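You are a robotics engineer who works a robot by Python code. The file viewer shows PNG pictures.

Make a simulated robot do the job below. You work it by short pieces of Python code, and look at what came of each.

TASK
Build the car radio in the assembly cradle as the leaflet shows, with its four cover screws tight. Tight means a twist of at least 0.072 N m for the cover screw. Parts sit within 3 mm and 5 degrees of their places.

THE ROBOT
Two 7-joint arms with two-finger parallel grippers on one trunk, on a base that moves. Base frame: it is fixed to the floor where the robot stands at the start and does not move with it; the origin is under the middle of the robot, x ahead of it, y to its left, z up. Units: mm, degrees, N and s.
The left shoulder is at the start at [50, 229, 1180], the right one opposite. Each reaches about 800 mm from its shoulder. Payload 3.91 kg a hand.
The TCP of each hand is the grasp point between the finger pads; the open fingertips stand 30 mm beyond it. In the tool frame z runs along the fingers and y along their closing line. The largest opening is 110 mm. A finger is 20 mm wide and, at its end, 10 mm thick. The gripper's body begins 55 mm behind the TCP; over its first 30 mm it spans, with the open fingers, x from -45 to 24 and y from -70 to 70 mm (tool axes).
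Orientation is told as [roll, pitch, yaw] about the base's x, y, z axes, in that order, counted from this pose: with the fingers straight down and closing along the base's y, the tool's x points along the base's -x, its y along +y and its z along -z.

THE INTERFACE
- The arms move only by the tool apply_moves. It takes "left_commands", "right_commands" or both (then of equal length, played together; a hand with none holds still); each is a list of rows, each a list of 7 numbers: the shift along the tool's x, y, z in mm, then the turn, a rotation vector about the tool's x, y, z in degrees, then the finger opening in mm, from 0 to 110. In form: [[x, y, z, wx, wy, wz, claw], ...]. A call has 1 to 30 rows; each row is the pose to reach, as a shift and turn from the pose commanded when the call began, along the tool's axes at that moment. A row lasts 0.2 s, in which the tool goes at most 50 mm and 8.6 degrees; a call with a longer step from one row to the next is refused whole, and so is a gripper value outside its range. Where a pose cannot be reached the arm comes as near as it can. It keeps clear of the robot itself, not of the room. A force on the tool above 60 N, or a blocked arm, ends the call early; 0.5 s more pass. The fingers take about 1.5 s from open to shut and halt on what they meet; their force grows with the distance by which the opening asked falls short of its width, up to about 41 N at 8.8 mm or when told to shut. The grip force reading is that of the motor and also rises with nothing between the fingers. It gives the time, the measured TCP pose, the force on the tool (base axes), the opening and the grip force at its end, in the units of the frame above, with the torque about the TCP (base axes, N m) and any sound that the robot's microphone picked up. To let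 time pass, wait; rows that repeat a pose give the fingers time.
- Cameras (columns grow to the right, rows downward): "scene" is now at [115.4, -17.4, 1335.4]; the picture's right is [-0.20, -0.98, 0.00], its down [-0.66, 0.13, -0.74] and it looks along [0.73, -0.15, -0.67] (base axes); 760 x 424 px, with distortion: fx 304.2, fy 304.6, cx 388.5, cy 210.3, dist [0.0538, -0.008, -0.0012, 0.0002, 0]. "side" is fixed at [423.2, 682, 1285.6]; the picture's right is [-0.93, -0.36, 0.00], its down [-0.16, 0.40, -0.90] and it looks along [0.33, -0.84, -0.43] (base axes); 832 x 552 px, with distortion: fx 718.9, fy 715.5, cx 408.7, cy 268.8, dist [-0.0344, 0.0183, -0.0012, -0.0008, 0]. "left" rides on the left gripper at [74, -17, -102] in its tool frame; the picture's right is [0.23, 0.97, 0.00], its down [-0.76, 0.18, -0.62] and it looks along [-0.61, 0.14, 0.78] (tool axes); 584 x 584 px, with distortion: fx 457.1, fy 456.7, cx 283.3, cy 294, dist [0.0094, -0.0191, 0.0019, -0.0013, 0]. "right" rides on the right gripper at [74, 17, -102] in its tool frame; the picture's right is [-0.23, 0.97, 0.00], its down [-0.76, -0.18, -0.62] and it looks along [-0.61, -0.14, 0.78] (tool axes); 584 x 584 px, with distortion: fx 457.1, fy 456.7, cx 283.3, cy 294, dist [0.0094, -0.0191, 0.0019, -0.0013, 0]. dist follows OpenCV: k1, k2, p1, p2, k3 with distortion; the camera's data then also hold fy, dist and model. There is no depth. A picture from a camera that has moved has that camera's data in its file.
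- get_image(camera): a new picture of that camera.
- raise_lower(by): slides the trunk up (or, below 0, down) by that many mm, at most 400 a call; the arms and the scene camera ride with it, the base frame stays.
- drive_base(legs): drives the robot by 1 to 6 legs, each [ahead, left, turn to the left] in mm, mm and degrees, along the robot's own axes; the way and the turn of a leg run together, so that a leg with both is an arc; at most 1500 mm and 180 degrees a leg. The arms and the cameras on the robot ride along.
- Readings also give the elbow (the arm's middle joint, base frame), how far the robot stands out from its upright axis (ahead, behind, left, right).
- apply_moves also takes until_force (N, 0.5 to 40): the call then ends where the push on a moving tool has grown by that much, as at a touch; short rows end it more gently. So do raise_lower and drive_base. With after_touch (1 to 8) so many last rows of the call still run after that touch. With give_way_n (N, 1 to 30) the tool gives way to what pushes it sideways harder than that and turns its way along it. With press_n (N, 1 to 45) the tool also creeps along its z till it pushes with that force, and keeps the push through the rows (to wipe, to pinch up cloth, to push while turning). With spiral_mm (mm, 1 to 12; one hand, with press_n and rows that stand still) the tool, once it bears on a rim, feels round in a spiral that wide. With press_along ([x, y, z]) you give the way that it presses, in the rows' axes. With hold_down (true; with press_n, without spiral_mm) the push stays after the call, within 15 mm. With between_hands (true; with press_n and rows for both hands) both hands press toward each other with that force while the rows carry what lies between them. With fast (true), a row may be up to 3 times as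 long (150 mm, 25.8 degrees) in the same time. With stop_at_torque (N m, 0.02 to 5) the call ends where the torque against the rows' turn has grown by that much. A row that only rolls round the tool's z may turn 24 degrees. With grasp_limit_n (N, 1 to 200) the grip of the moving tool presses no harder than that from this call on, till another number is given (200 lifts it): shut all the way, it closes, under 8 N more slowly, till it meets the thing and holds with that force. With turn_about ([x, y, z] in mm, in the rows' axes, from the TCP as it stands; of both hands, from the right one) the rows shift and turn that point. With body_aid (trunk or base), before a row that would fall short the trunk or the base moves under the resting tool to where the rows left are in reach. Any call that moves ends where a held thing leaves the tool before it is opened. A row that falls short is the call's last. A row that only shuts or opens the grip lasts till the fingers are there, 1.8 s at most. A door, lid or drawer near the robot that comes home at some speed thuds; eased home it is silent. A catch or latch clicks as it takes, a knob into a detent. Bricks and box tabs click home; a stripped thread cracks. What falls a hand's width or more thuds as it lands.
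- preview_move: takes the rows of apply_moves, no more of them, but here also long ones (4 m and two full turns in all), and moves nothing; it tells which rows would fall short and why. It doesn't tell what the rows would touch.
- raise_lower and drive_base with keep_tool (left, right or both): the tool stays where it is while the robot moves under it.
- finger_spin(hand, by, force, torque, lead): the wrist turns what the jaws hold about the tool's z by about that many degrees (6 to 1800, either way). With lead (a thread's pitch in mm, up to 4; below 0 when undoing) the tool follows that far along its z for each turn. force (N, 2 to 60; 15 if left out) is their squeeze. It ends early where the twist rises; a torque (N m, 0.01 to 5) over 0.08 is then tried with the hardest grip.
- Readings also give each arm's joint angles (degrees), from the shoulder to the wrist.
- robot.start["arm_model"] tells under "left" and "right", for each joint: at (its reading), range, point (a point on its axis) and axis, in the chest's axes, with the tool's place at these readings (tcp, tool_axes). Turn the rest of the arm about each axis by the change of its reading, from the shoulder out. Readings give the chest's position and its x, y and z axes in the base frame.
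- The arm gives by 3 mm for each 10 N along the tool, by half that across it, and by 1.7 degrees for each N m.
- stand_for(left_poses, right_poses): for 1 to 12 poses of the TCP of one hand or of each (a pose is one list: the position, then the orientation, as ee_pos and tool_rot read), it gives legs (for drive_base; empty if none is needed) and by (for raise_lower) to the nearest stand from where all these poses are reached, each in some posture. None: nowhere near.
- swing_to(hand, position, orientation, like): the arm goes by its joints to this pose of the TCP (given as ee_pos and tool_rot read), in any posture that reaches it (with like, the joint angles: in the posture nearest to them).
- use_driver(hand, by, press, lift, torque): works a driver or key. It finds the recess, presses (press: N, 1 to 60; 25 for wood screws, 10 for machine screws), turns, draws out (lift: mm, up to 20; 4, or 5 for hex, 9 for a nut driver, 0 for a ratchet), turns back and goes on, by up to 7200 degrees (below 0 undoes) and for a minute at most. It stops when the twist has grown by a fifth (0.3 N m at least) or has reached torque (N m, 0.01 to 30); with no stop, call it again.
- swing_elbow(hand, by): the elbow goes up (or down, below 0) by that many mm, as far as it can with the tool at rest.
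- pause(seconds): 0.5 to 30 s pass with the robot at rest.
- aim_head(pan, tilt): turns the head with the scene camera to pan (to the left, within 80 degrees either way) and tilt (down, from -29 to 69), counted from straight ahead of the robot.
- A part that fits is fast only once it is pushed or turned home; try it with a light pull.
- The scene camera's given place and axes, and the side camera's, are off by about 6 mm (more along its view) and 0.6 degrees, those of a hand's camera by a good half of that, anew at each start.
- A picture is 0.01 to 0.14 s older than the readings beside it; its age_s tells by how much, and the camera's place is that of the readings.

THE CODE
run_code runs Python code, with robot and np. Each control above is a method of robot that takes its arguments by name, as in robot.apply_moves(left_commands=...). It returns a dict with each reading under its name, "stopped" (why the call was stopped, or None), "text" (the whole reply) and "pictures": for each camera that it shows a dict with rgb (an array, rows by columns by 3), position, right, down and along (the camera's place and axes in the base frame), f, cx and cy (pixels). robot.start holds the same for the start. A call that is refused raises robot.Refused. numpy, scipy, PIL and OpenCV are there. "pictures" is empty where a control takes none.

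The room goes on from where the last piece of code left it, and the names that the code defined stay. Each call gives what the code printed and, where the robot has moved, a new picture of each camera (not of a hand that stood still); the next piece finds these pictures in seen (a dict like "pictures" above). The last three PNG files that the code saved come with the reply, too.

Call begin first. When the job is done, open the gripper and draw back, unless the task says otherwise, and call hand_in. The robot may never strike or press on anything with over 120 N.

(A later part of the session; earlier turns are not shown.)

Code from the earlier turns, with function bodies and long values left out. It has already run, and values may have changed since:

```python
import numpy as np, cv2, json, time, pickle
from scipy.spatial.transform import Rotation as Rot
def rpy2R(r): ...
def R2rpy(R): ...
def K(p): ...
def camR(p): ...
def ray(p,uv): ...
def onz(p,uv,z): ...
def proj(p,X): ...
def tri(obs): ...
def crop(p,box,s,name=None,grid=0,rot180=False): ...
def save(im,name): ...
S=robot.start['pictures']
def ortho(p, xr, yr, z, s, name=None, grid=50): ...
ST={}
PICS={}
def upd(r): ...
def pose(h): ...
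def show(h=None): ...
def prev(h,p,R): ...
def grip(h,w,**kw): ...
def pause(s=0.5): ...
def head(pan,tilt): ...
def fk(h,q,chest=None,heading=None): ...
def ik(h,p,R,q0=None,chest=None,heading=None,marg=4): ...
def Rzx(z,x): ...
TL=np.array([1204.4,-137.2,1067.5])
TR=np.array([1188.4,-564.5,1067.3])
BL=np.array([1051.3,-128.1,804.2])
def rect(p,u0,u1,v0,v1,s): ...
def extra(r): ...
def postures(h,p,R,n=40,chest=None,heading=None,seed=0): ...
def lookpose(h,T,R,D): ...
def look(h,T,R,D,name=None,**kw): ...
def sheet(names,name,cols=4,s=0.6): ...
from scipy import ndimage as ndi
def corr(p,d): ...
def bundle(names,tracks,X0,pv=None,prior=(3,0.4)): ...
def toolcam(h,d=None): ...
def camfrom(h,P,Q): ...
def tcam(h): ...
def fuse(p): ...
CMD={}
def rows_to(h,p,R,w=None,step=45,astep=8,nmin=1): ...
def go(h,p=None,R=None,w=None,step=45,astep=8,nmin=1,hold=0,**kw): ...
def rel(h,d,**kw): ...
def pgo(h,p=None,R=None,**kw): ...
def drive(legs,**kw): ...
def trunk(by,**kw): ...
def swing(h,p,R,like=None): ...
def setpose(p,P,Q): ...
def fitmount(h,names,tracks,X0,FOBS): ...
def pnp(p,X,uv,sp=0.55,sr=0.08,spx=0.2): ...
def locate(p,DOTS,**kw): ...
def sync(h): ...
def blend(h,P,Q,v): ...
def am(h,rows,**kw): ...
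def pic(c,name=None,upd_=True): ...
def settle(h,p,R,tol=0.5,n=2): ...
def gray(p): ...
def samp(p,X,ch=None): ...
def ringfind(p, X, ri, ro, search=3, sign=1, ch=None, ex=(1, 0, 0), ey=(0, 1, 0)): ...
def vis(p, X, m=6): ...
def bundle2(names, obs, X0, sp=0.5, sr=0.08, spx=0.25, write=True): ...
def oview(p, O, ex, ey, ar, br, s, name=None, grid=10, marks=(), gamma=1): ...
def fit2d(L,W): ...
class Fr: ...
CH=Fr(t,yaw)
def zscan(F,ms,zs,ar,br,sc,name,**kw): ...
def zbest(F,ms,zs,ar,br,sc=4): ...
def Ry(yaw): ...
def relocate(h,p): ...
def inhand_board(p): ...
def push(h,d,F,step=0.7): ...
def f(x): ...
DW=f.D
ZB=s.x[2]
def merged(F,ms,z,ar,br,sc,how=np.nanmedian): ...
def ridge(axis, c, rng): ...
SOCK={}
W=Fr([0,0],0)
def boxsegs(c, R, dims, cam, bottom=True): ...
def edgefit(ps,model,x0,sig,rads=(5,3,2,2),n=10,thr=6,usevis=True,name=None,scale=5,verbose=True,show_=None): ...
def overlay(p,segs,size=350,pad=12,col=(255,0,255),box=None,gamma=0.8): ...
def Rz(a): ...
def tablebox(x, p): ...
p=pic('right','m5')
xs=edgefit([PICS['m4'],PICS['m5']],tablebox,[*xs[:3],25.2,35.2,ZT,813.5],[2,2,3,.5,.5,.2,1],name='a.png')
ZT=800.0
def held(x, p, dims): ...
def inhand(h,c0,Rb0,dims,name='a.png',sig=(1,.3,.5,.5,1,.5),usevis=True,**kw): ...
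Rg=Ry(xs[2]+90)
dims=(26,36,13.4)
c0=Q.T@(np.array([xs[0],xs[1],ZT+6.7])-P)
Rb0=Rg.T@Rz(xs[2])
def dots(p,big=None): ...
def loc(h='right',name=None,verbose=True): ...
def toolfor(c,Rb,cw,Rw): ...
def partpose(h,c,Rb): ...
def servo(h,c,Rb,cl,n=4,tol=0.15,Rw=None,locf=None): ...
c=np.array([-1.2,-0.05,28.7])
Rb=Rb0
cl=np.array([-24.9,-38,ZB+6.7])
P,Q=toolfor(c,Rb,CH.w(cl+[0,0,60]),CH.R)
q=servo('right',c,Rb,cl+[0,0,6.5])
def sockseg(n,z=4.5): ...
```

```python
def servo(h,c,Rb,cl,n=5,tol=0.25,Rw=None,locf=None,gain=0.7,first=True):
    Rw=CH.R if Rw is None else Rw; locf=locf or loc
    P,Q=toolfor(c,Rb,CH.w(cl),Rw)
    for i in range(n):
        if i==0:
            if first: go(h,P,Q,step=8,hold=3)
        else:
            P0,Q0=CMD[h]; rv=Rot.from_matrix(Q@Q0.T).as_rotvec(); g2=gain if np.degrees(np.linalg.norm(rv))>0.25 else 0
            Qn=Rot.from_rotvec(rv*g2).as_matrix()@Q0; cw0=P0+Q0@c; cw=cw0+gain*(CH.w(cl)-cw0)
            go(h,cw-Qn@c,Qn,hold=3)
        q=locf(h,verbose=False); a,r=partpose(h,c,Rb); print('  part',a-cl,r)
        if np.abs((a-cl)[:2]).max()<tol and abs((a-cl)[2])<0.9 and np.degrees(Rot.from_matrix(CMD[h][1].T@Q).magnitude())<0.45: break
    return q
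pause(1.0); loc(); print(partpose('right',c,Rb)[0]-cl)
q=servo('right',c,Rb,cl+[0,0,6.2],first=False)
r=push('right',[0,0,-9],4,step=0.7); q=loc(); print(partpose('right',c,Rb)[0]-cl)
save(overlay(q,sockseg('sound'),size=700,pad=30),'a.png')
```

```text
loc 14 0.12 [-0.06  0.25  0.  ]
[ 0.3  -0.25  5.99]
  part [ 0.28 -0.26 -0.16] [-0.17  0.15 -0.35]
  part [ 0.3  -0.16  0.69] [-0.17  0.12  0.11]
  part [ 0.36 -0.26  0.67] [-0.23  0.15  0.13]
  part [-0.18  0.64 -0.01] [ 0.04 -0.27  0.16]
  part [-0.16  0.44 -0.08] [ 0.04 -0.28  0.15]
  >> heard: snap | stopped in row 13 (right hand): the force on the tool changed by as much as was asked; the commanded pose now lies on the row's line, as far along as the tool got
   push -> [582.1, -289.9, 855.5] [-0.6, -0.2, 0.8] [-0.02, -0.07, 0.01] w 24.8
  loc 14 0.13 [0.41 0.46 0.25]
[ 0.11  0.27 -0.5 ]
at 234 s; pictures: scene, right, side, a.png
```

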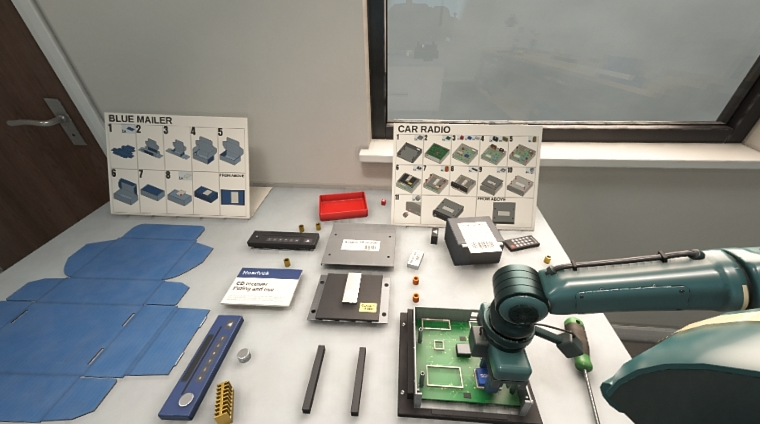

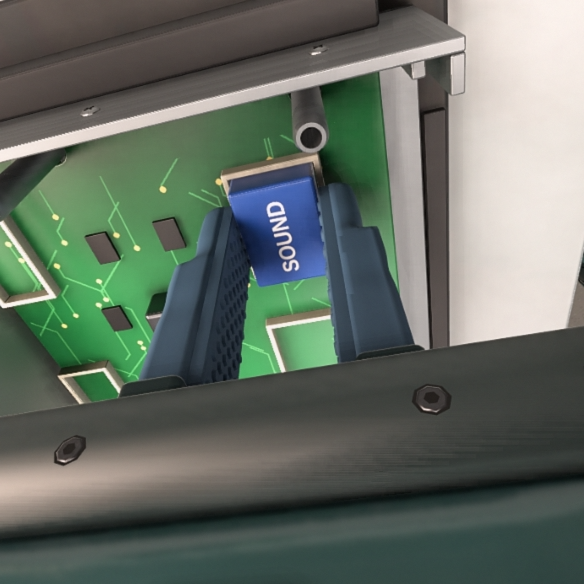

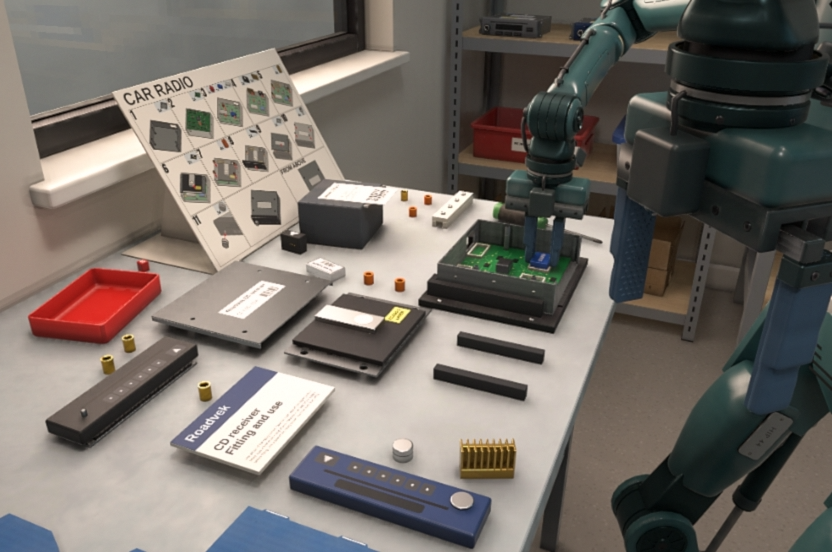

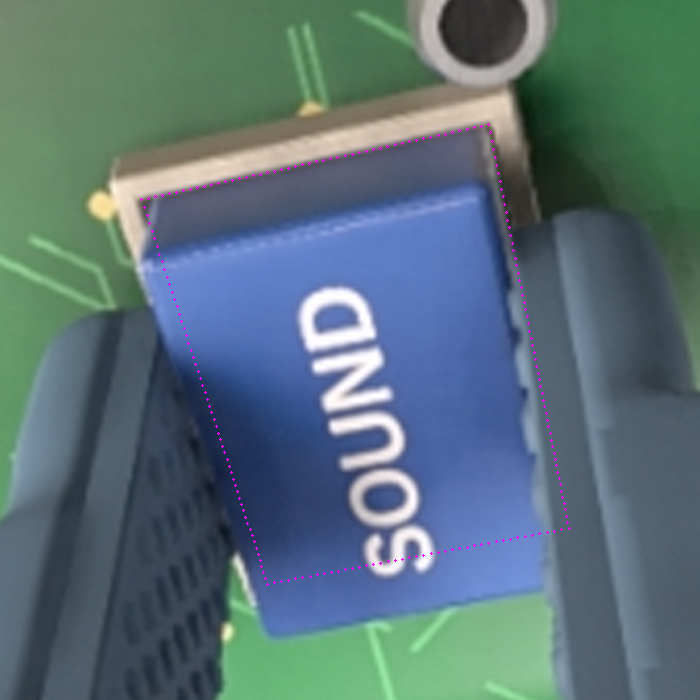

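```python
push('right',[0,0,-5],7);push('right',[0,0,4],3)
grip('right',33); rel('right',[0,0,90],step=20); p=loc(name='after_sound')
def sf(h,poses):
    return robot.stand_for(**{h+'_poses':[[float(v) for v in p] for p in poses]})['text'].replace('\n',' ')
for ps in ([[905,-190,836,0,0,150]],[[975,-250,845,0,0,90]],[[1167,-101,840,0,0,0]],[[1140,-80,830,0,45,145]],[[1035,95,840,0,0,0]]):
    print(ps,sf('right',ps))
show()
```

```text
>> stopped in row 6 (right hand): the force on the tool changed by as much as was asked; the commanded pose now lies on the row's line, as far along as the tool got
   push -> [582.0, -289.9, 855.5] [-1.2, 0.6, -0.7] [-0.08, -0.16, 0.01] w 24.8
  >> heard: pop | stopped in row 4 (right hand): the force on the tool changed by as much as was asked; the commanded pose now lies on the row's line, as far along as the tool got
   push -> [582.3, -290.1, 856.0] [0.7, -0.9, -0.2] [0.02, 0.01, 0.02] w 24.8
  loc 30 0.15 [0.38 0.39 0.09]
[[905, -190, 836, 0, 0, 150]] legs: [[75.0, 75.0, 0.0], [0.0, 0.0, 15.0]] by: -200.0
[[975, -250, 845, 0, 0, 90]] legs: [[0.0, -75.0, 0.0], [0.0, 0.0, 30.0]] by: -100.0
[[1167, -101, 840, 0, 0, 0]] legs: None by: None
[[1140, -80, 830, 0, 45, 145]] legs: [[75.0, 75.0, 0.0], [0.0, 0.0, 60.0]] by: -200.0
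[[1035, 95, 840, 0, 0, 0]] legs: [[75.0, 75.0, 0.0], [0.0, 0.0, 60.0]] by: -200.0
left pos [397.7, 302.9, 1100.2] rot [0.0, 0.0, 40.0] F [0.6, -0.6, -0.3] T [-0.03, 0.0, 0.0] w 109.9 gf 0.2 q [115.4, 71.5, -102.2, 120.5, -77.2, 96.2, -116.2]
right pos [582.0, -288.2, 946.0] rot [0.1, -0.1, 87.8] F [0.3, 0.3, 0.8] T [0.02, -0.01, -0.01] w 32.9 gf 0.2 q [58.5, 84.7, -74.7, 137.4, 76.4, -81.1, -9.5]
base [189.8, -128.2, 25.0] chest [192.8, -129.4, 1207.3] out [416.0, 295.0, 582.0, 599.0] clock 239.2
at 239 s; pictures: scene, right, side
```

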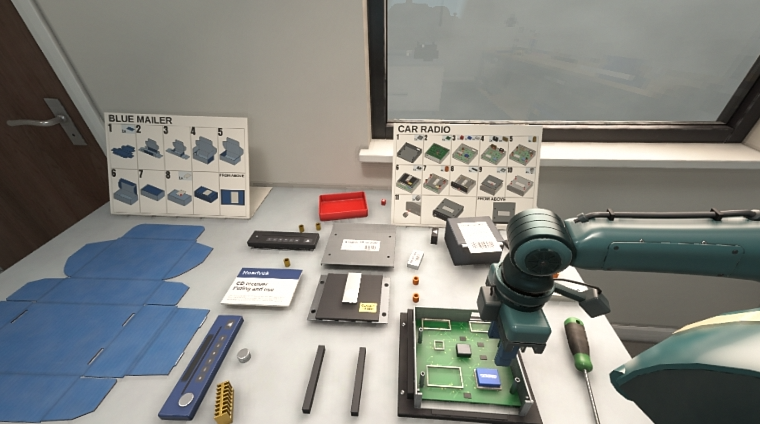

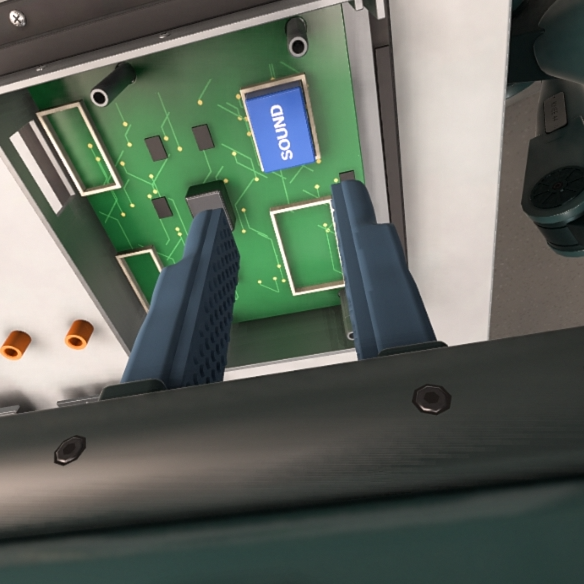

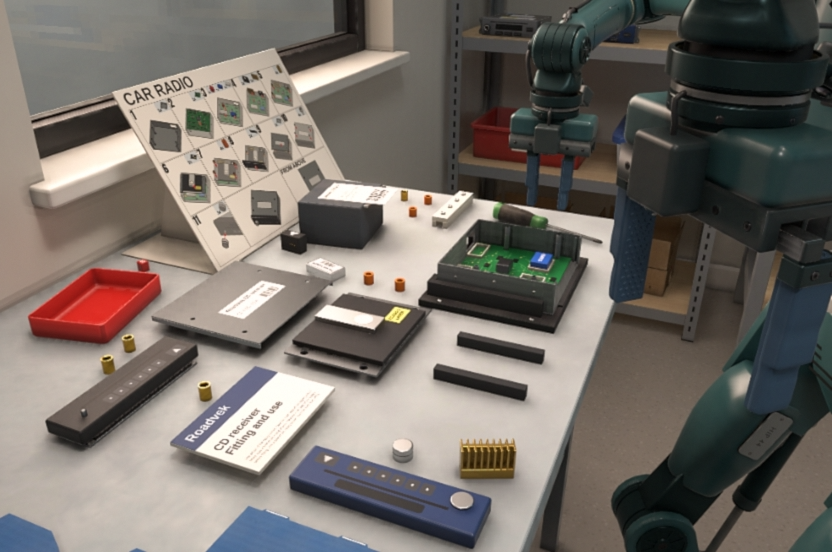

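```python
grip('right',0)
go('right',CH.w([-24.9,-38,ZB+13.4+30+8]),Ry(CH.yaw+90),step=15,hold=2); loc()
push('right',[0,0,-12],5,step=0.8); q=loc(); print(CH.l(q['tcp'])-[0,0,30+ZB])
rel('right',[0,0,90],step=20); grip('right',60); p=loc(name='after_sound')
```

```text
loc 22 0.25 [ 0.2   0.08 -0.11]
  >> heard: snap | stopped in row 15 (right hand): the force on the tool changed by as much as was asked; the commanded pose now lies on the row's line, as far along as the tool got
   push -> [583.7, -290.5, 864.0] [-0.5, -0.3, 1.0] [0.0, -0.02, -0.01] w 0.9
  loc 21 0.11 [-0.21  0.54  0.31]
[-24.7  -38.93  13.68]
  loc 36 0.16 [-0.72  0.5  -0.06]
at 248 s; pictures: scene, right, side
```

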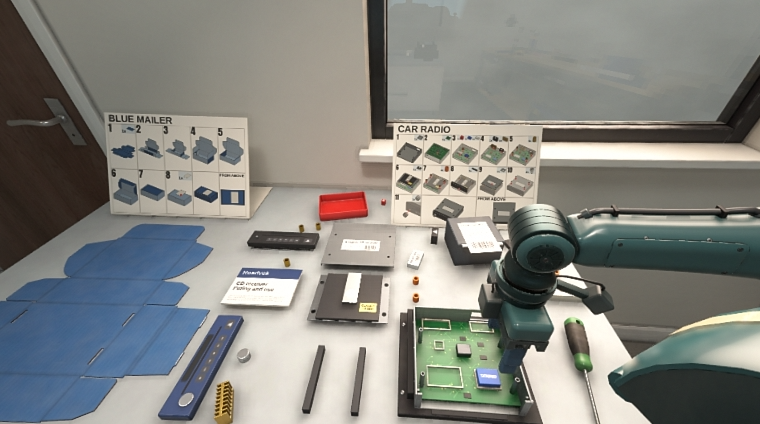

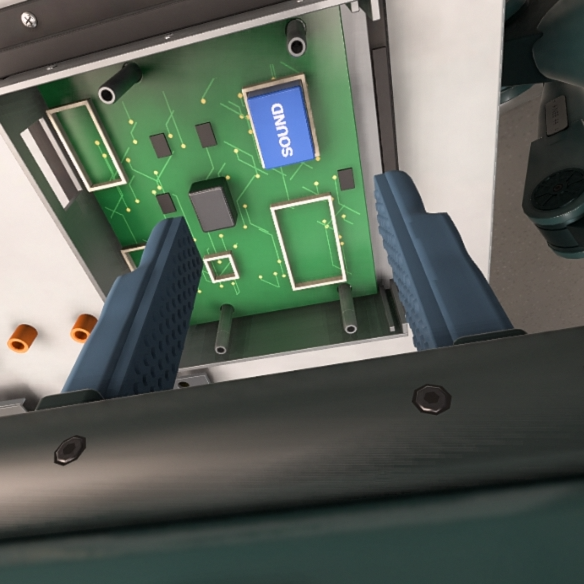

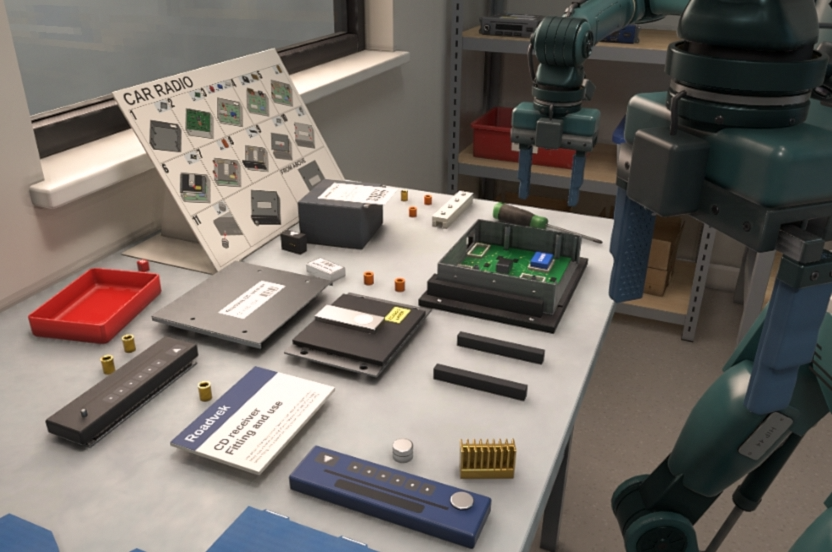

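```python
ims=[]
for pan,tilt in((78,30),(-78,30)):
    head(pan,tilt); ims.append(pic('scene')['rgb'])
save(np.vstack(ims),'a.png'); head(-25,38)
```

```text
at 255 s; pictures: scene, side, a.png
```

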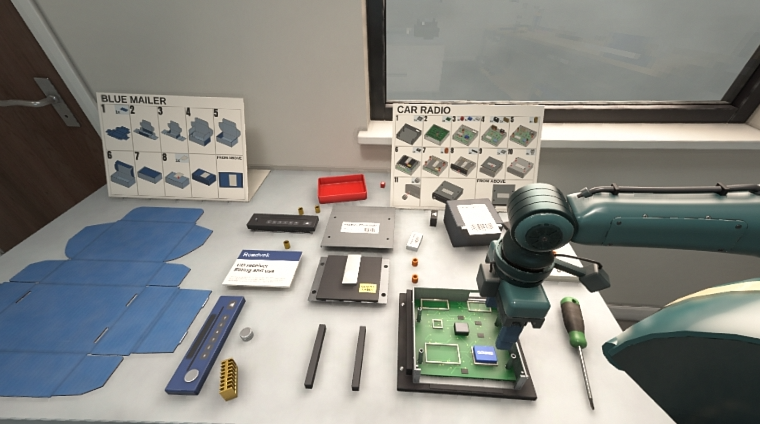

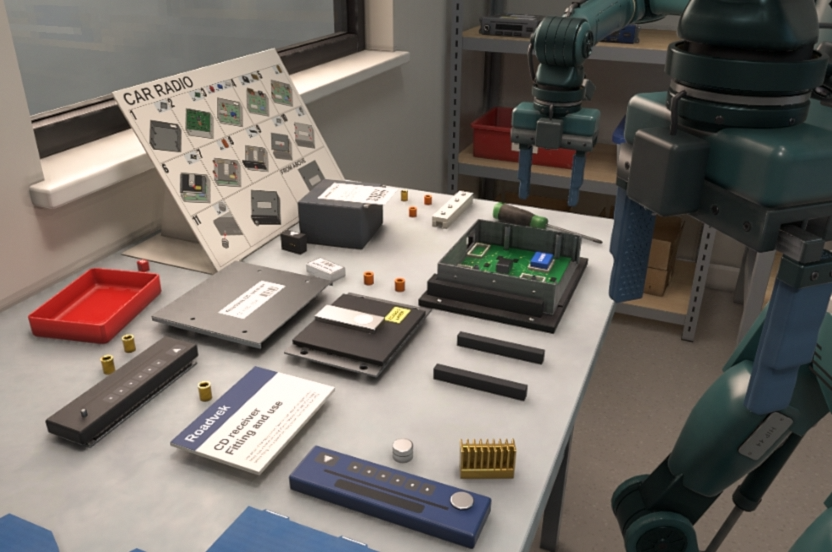

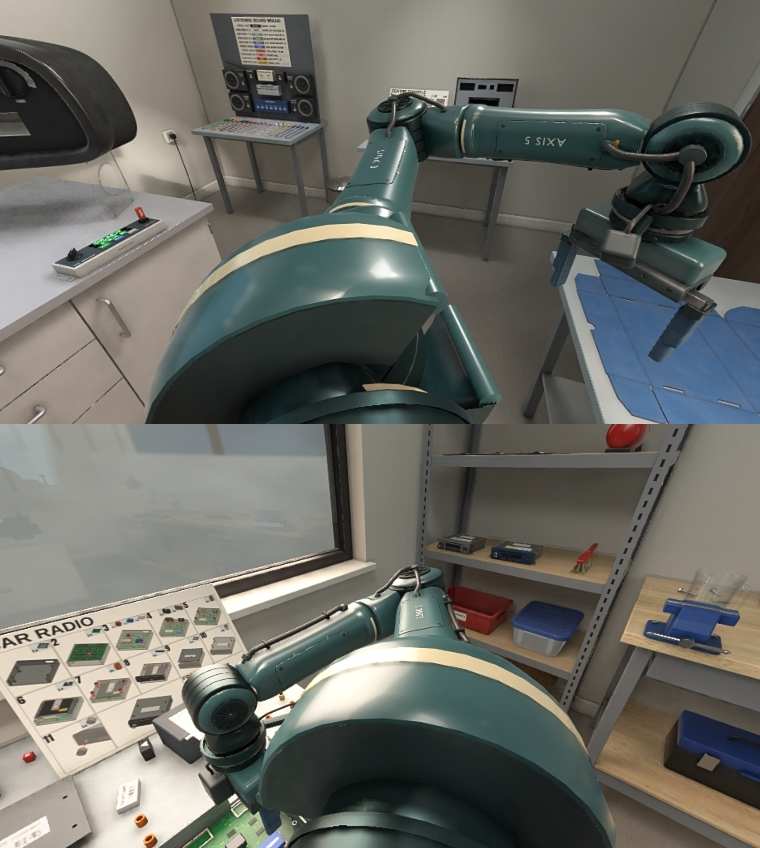

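```python
head(78,30); pa=pic('scene','around1')
for uv in [(213,205),(0,350)]:
    print(uv,[onz(pa,uv,z).round() for z in(800,900,1000)])
def legs_to(x,y,hd):
    bx,by,bh=ST['robot x, y, heading']; d=Rz(-bh)@[x-bx,y-by,0]
    return [[float(d[0]),float(d[1]),0.],[0.,0.,float(hd-bh)]]
rel('right',[0,0,80])
drive([legs_to(205,-40,25)[0]]); pb=pic('scene','around2'); show()
save(np.vstack([crop(pa,(0,20,380,300),2.5,grid=20),crop(pb,(0,20,380,300),2.5,grid=20)]),'a.png')
```

```text
(213, 205) [array([-698.,  847.,  800.]), array([-544.,  698.,  900.]), array([-390.,  548., 1000.])]
(0, 350) [array([-676.,  220.,  800.]), array([-526.,  178.,  900.]), array([-375.,  136., 1000.])]
left pos [414.2, 390.3, 1100.6] rot [0.0, 0.1, 40.0] F [0.5, -0.2, -0.6] T [-0.01, -0.04, 0.0] w 109.9 gf 0.0 q [115.4, 71.6, -102.2, 120.5, -77.2, 96.2, -116.2]
right pos [599.6, -201.2, 1035.1] rot [-0.3, 0.4, 88.0] F [0.0, -0.7, 0.3] T [0.01, -0.03, 0.01] w 59.7 gf 0.0 q [66.4, 85.7, -61.5, 139.6, 92.3, -94.8, -9.3]
base [209.6, -42.6, 25.2] chest [209.6, -40.9, 1205.7] out [416.0, 295.0, 582.0, 600.0] clock 259.3
at 259 s; pictures: scene, right, left, side, a.png
```

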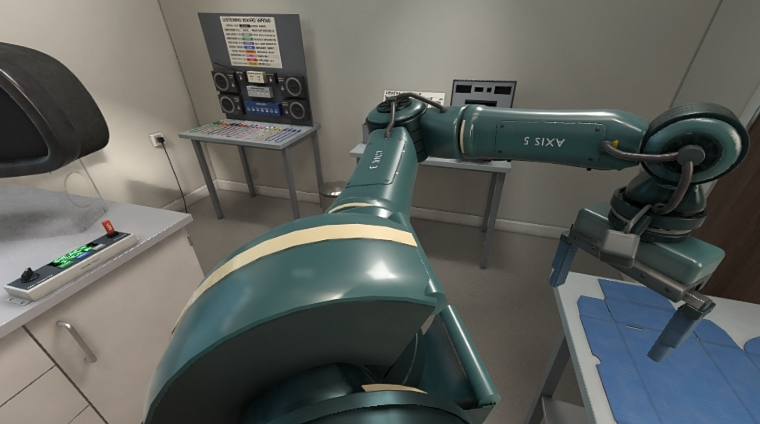

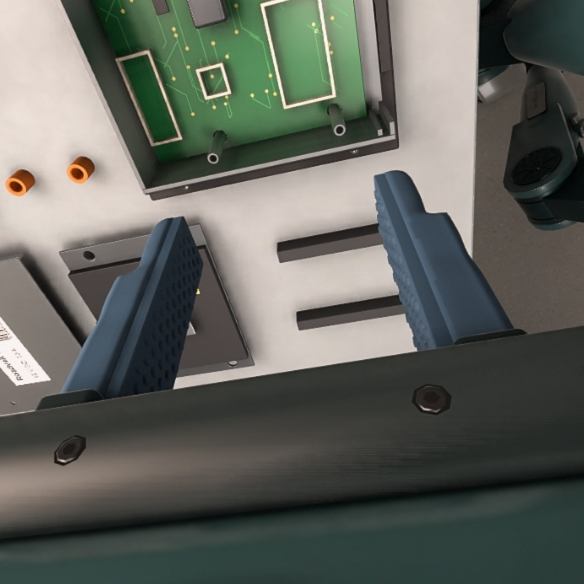

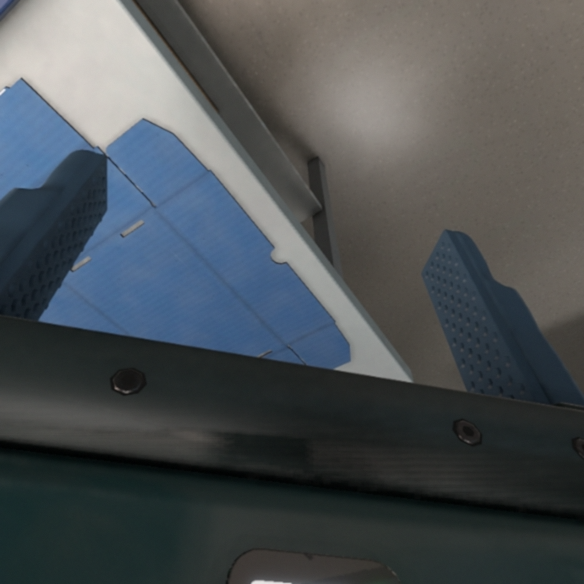

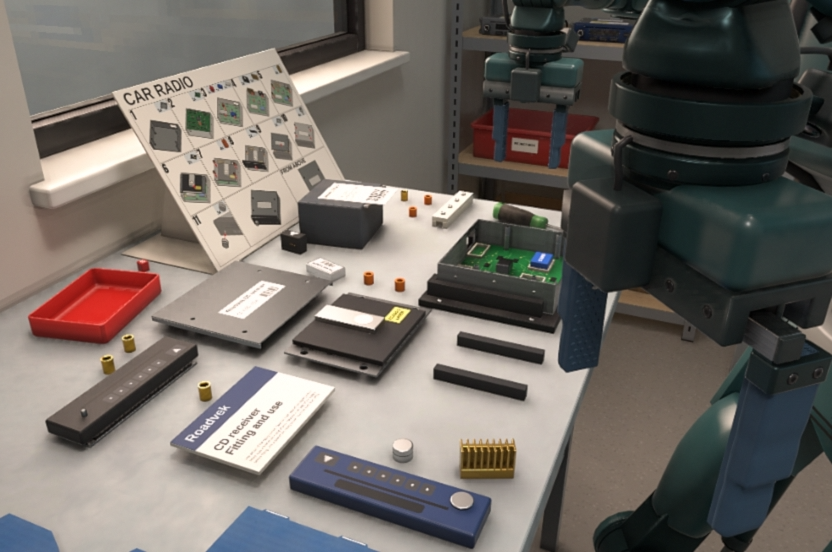

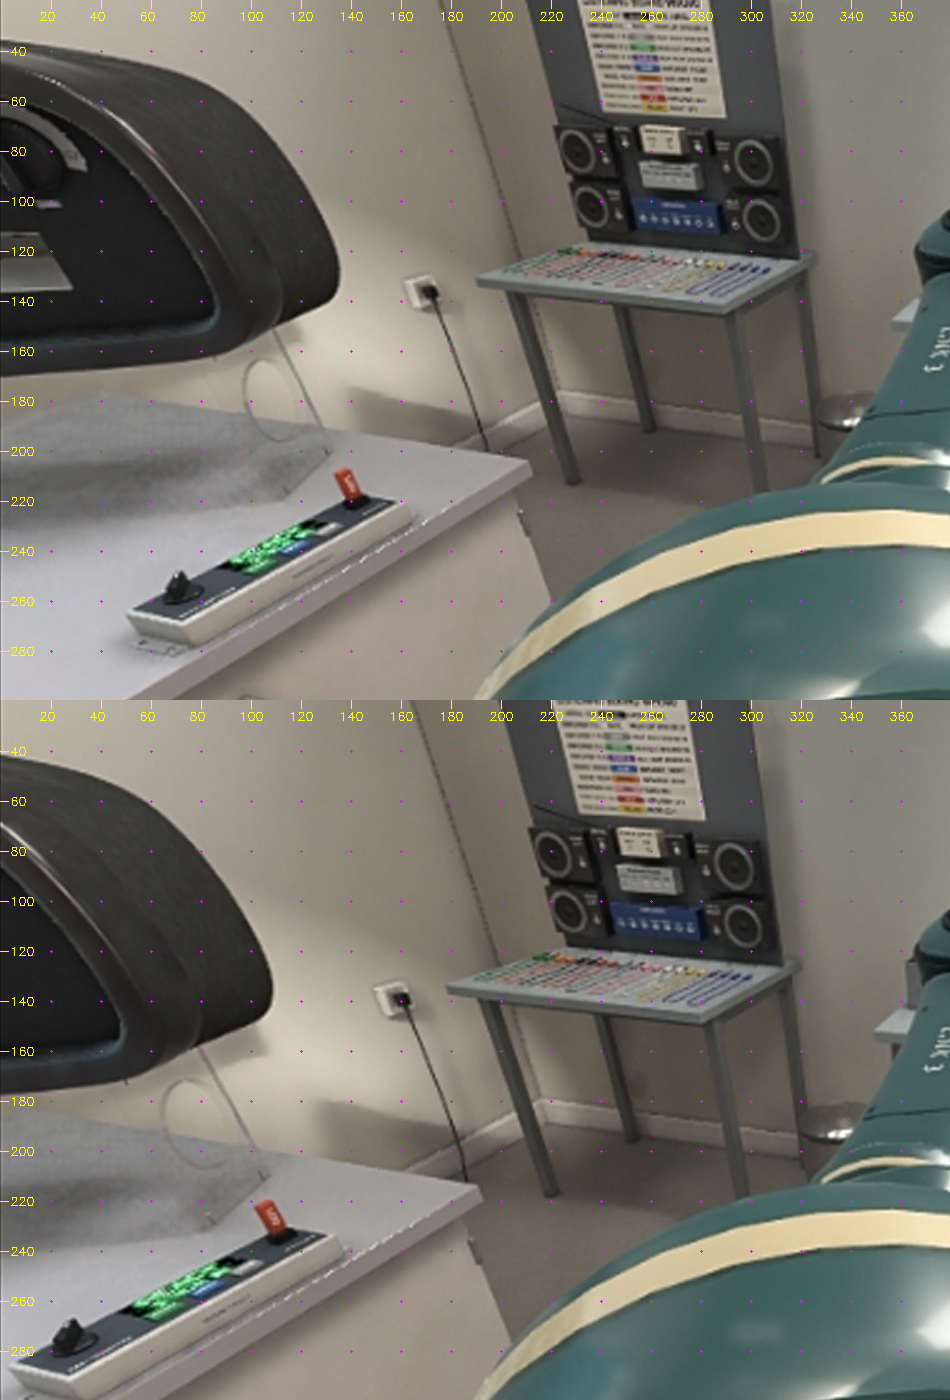

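```python
print(tri([(pa,(211,204)),(pb,(190,213))]),tri([(pa,(135,130)),(pb,(108,136))]),tri([(pa,(71,250)),(pb,(27,269))]),tri([(pa,(82,152)),(pb,(48,158))]))
s0=S['scene']
for uv in [(493,366),(95,397),(505,332)]: print(uv,[onz(s0,uv,z).round() for z in(0,150,250)])
show()
for hd in (45,60,75,90):
    for cz in (1000,1050,1100):
        out=[]
        for P,R in (([905,-190,836],[0,0,150]),([975,-250,848],[0,0,90]),([1147,-87,826],[0,45,145]),([584,-215,860],[0,0,88]),([1030,95,840],[0,0,90])):
            q,e=ik('right',np.array(P,float),R,q0=[80,60,-90,60,80,-80,-40],chest=np.array([220,-100,cz]),heading=hd); out.append('%d:%s'%(e,q.round().astype(int)[[1,3,5]]))
        print(hd,cz,out)
```

```text
(array([-759.97,  898.4 ,  772.  ]), [0.7, 0.7]) (array([-1013.3 ,   926.26,  1044.95]), [0.0, 0.0]) (array([-849.55,  486.43,  828.93]), [0.3, 0.3]) (array([-1123.86,   799.72,   993.29]), [1.0, 1.1])
(493, 366) [array([ 534., -543.,    0.]), array([ 487., -484.,  150.]), array([ 456., -444.,  250.])]
(95, 397) [array([748., 987.,   0.]), array([677., 874., 150.]), array([629., 799., 250.])]
(505, 332) [array([ 657., -661.,    0.]), array([ 596., -589.,  150.]), array([ 556., -540.,  250.])]
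left pos [414.2, 390.3, 1100.6] rot [0.0, 0.1, 40.0] F [0.5, -0.2, -0.6] T [-0.01, -0.04, 0.0] w 109.9 gf 0.0 q [115.4, 71.6, -102.2, 120.5, -77.2, 96.2, -116.2]
right pos [599.6, -201.2, 1035.1] rot [-0.3, 0.4, 88.0] F [0.0, -0.7, 0.3] T [0.01, -0.03, 0.01] w 59.7 gf 0.0 q [66.4, 85.7, -61.5, 139.6, 92.3, -94.8, -9.3]
base [209.6, -42.6, 25.2] chest [209.6, -40.9, 1205.7] out [416.0, 295.0, 582.0, 600.0] clock 259.3
45 1000 ['0:[ 80  81 -95]', '0:[ 74  55 -97]', '33:[ 30   8 -57]', '50:[130 140 -71]', '54:[ 21   8 -80]']
45 1050 ['0:[ 80  81 -87]', '0:[ 75  56 -89]', '38:[ 30   8 -52]', '53:[124 140 -63]', '54:[ 21   8 -75]']
45 1100 ['0:[ 79  80 -79]', '0:[ 74  54 -82]', '45:[ 30   8 -47]', '48:[115 140 -58]', '57:[ 21   8 -70]']
60 1000 ['0:[106  89 -94]', '0:[100  64 -96]', '3:[ 48   8 -61]', '63:[ 143  140 -109]', '22:[ 39   8 -88]']
60 1050 ['0:[106  89 -84]', '0:[100  64 -87]', '7:[ 48   8 -57]', '67:[143 140 -87]', '22:[ 39   8 -83]']
60 1100 ['0:[104  88 -74]', '0:[ 99  63 -77]', '14:[ 47   8 -51]', '61:[143 140 -79]', '24:[ 39   8 -78]']
75 1000 ['0:[129  90 -92]', '0:[121  63 -95]', '0:[ 82  36 -66]', '106:[ 143  140 -111]', '0:[ 59   8 -93]']
75 1050 ['0:[129  90 -83]', '0:[121  64 -86]', '0:[ 79  31 -59]', '80:[143 140 -17]', '0:[ 59   8 -88]']
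75 1100 ['0:[127  89 -73]', '0:[120  62 -78]', '0:[ 72  20 -52]', '52:[143 140 -12]', '2:[ 59   8 -83]']
90 1000 ['0:[143  85 -54]', '0:[137  53 -93]', '0:[103  37 -58]', '108:[143 140 -15]', '0:[ 90  30 -96]']
90 1050 ['0:[143  85 -58]', '0:[137  53 -87]', '0:[ 98  33 -49]', '74:[143 140 -10]', '0:[ 91  30 -86]']
90 1100 ['0:[143  83 -62]', '0:[136  52 -79]', '0:[ 87  23 -39]', '18:[123 140  47]', '0:[ 88  27 -78]']
at 259 s; pictures: none, as the robot has not moved
```

```python
pgo('right',[680,-260,1110],[0,0,100])
drive(legs_to(222,-60,80)); show()
head(-80,35)
trunk(-130); show()
```

```text
left pos [-1.9, 364.6, 1099.9] rot [0.0, -0.1, 93.2] F [-0.2, -0.1, -0.6] T [-0.02, -0.04, -0.03] w 109.9 gf 0.0 q [115.4, 71.6, -102.2, 120.5, -77.2, 96.2, -116.2]
right pos [677.6, 188.4, 1108.4] rot [0.0, 0.1, 153.1] F [-0.1, 0.7, -0.1] T [0.0, -0.01, 0.02] w 59.7 gf 0.0 q [72.6, 86.5, -53.5, 119.2, 98.6, -107.3, -41.4]
base [220.1, -58.9, 78.1] chest [221.2, -59.9, 1208.2] out [416.0, 295.0, 582.0, 600.0] clock 263.6
left pos [-2.0, 363.1, 971.8] rot [0.0, -0.1, 93.2] F [-0.3, 0.3, 0.6] T [0.01, 0.01, 0.01] w 109.9 gf 0.0 q [115.4, 71.5, -102.2, 120.5, -77.2, 96.2, -116.2]
right pos [677.2, 188.2, 979.4] rot [0.0, 0.1, 153.1] F [0.4, -0.1, 0.4] T [-0.04, 0.03, -0.02] w 59.7 gf 0.0 q [71.4, 86.5, -52.2, 119.2, 98.6, -107.3, -41.3]
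base [220.1, -58.9, 78.1] chest [221.5, -59.8, 1077.8] out [416.0, 295.0, 582.0, 600.0] clock 268.5
at 269 s; pictures: scene, right, left, side
```

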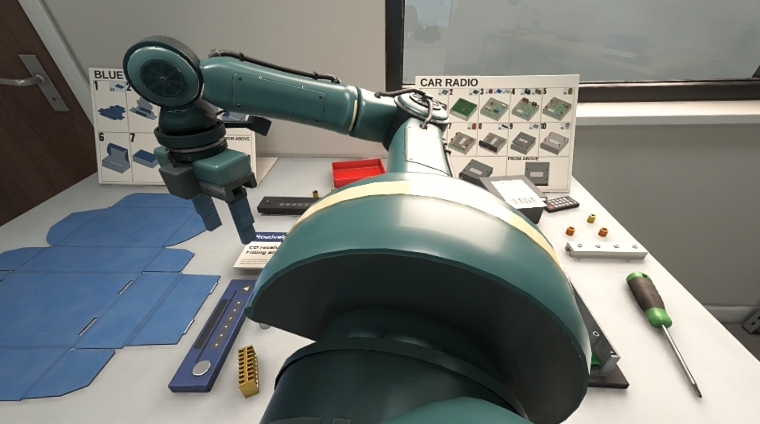

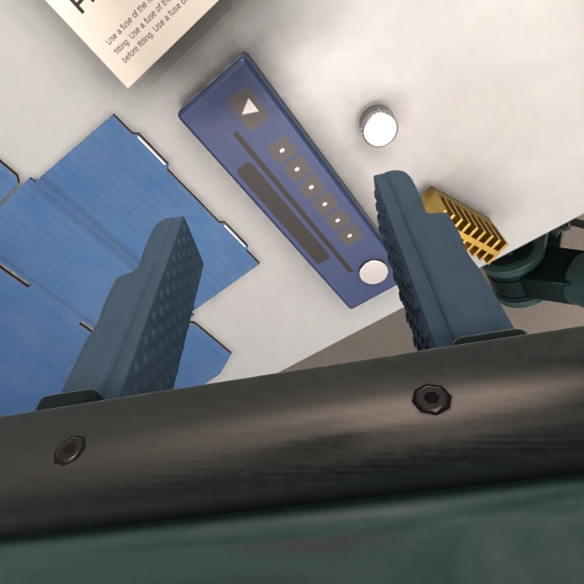

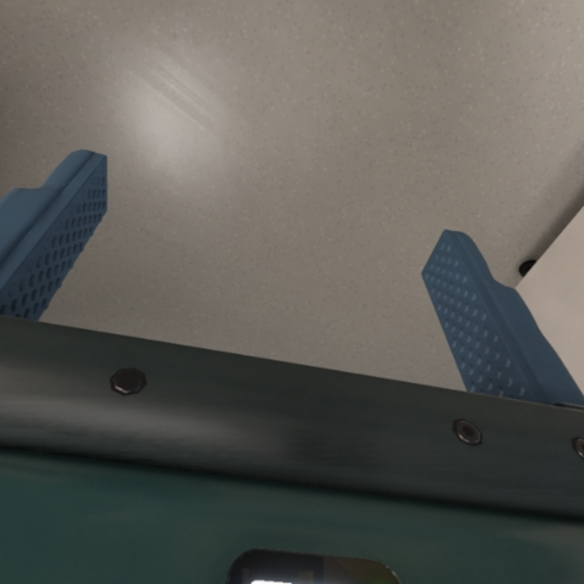

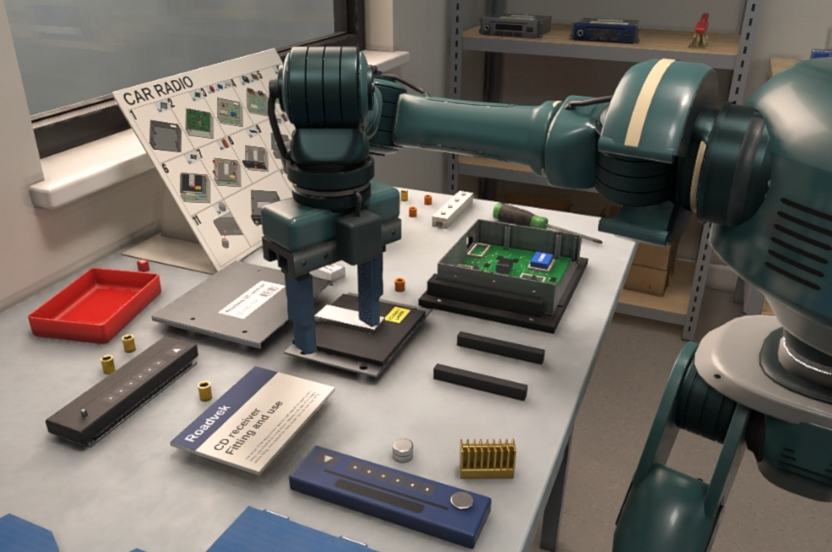

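```python
grip('right',110)
pgo('right',[900,60,970],[0,20,150]);show('right')
pgo('right',[1075,-40,930],[0,50,150],hold=3);pic('right','r0');show('right');print(ST['right_elbow'])
pgo('right',[1090,20,920],[0,60,130],hold=3);pic('right','r1');show('right')
pgo('right',[1085,-20,930],[0,58,175],hold=3);pic('right','r2');show('right')
sheet(['r0','r1','r2'],'a.png',cols=2,s=1.2)
```

```text
right pos [897.5, 60.7, 970.3] rot [-0.1, 19.8, 150.0] F [-0.2, 0.0, 0.8] T [0.01, 0.02, -0.01] w 109.7 gf 0.0 q [65.2, 108.4, -59.7, 100.6, 79.2, -98.8, -79.7]
right pos [1076.9, -37.9, 928.9] rot [0.1, 50.3, 150.2] F [-0.5, -0.4, 0.3] T [-0.01, 0.01, -0.01] w 109.7 gf 0.2 q [54.9, 106.6, -73.1, 77.0, 51.2, -72.2, -86.3]
[741.1, -170.9, 1120.3]
right pos [1089.5, 18.2, 922.5] rot [-0.2, 60.0, 129.9] F [-1.0, -0.8, 0.5] T [0.01, -0.02, -0.02] w 109.7 gf 0.1 q [58.1, 80.8, -62.2, 50.4, 29.2, -92.7, -81.4]
right pos [1087.5, -19.1, 928.7] rot [0.4, 57.8, 175.2] F [0.4, 0.0, -1.3] T [-0.01, -0.03, -0.05] w 109.7 gf 0.1 q [50.5, 113.6, -79.4, 85.1, 40.9, -46.6, -86.4]
at 277 s; pictures: scene, right, side, a.png
```

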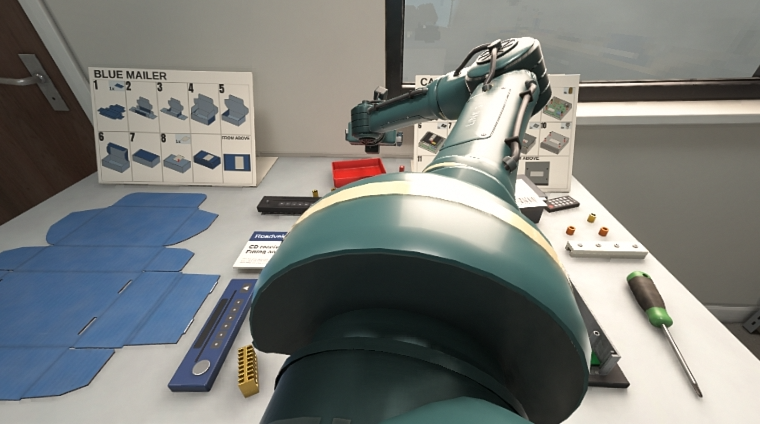

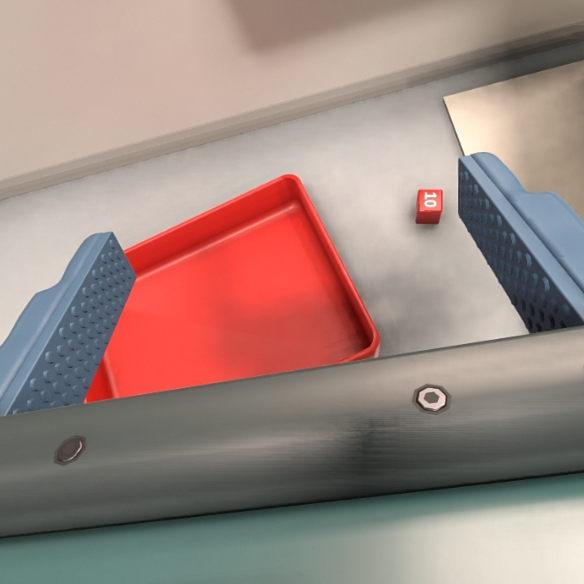

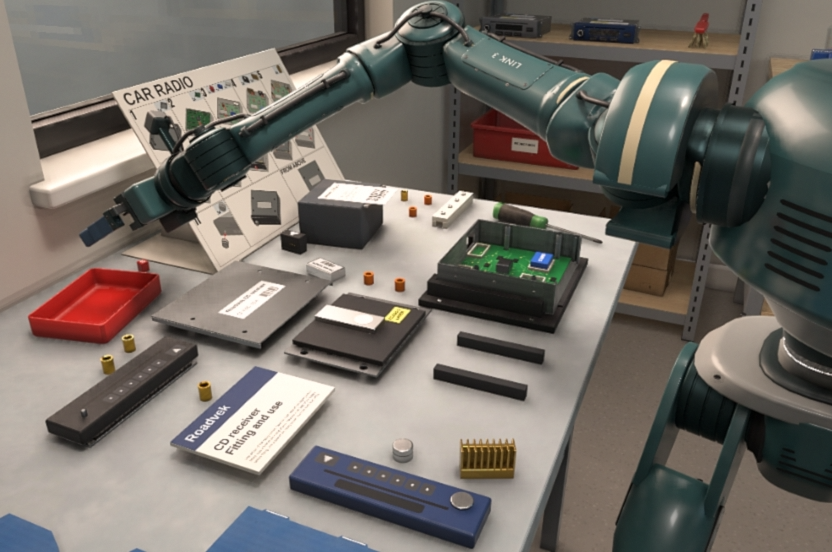

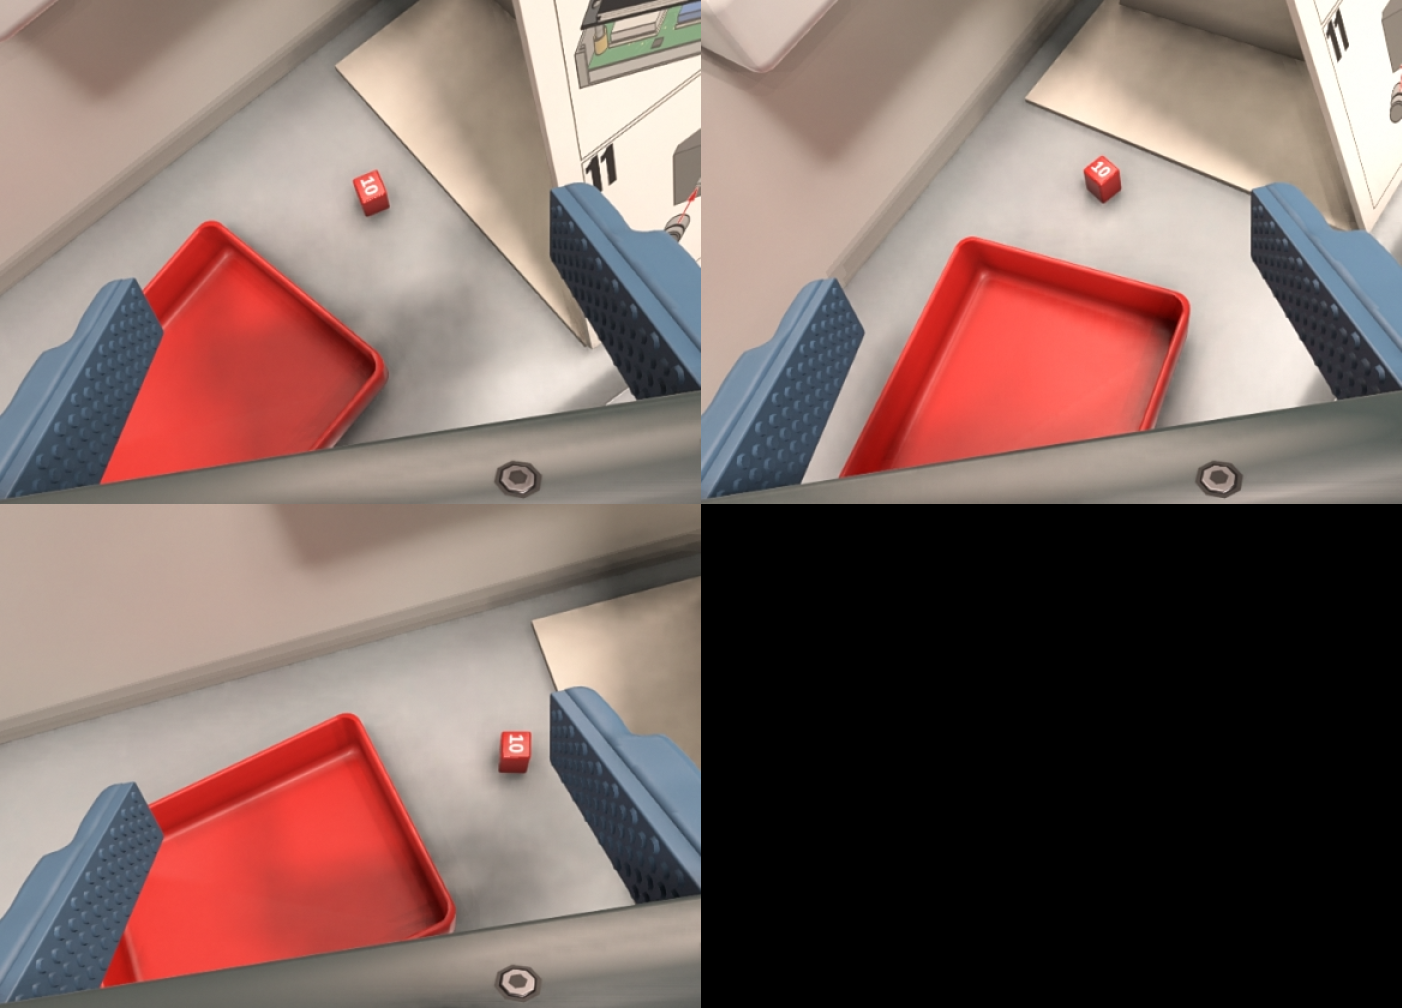

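```python
r0,r1,r2=[PICS[n] for n in('r0','r1','r2')]
def T3(*uvs): 
    X,e=tri([(p,(u[0]/1.2,u[1]/1.2)) for p,u in zip((r0,r1,r2),uvs) if u is not None]); return X,e
print('cube top',T3((369,186),(400,168),(516,240)))
print('tray far corner',T3((211,221),(267,238),(347,209)))
print('tray near corner',T3((384,365),(487,301),(453,408)))
print('stand corner',T3((335,68),(325,99),(532,116)))
print('leaflet foot',T3((590,349),(665,232),None))
print('sill corner',T3((100,95),(62,72),None))
# leaflet's left edge on its plane
n=np.cross(TR-TL,BL-TL)
for p,uv in ((r0,(515/1.2,2)),(r0,(548/1.2,170/1.2)),(r1,(597/1.2,2))):
    d=ray(p,uv);o=p['position'];print(o+d*((TL-o)@n)/(d@n))
X=T3((369,186),(400,168),(516,240))[0]
zscan(W,['r0','r1','r2'],[X[2]],(X[0]-20,X[0]+20),(X[1]-20,X[1]+20),11,'a.png',grid=5)
```

```text
cube top (array([1153.13,  -93.28,  817.63]), [1.4, 0.7, 1.3])
tray far corner (array([1181.93,  -25.6 ,  832.9 ]), [1.4, 3.0, 2.9])
tray near corner (array([1082.36,  -45.18,  828.13]), [1.0, 2.8, 3.6])
stand corner (array([1224.18, -125.48,  804.01]), [1.6, 1.6, 2.9])
leaflet foot (array([1034.93, -115.52,  811.78]), [0.8, 0.8])
sill corner (array([1210.27,  -20.14,  912.39]), [46.2, 45.0])
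[1118.23 -130.61  919.21]
[1090.18 -128.21  870.93]
[1094.15 -147.15  878.94]
at 277 s; pictures: a.png
```

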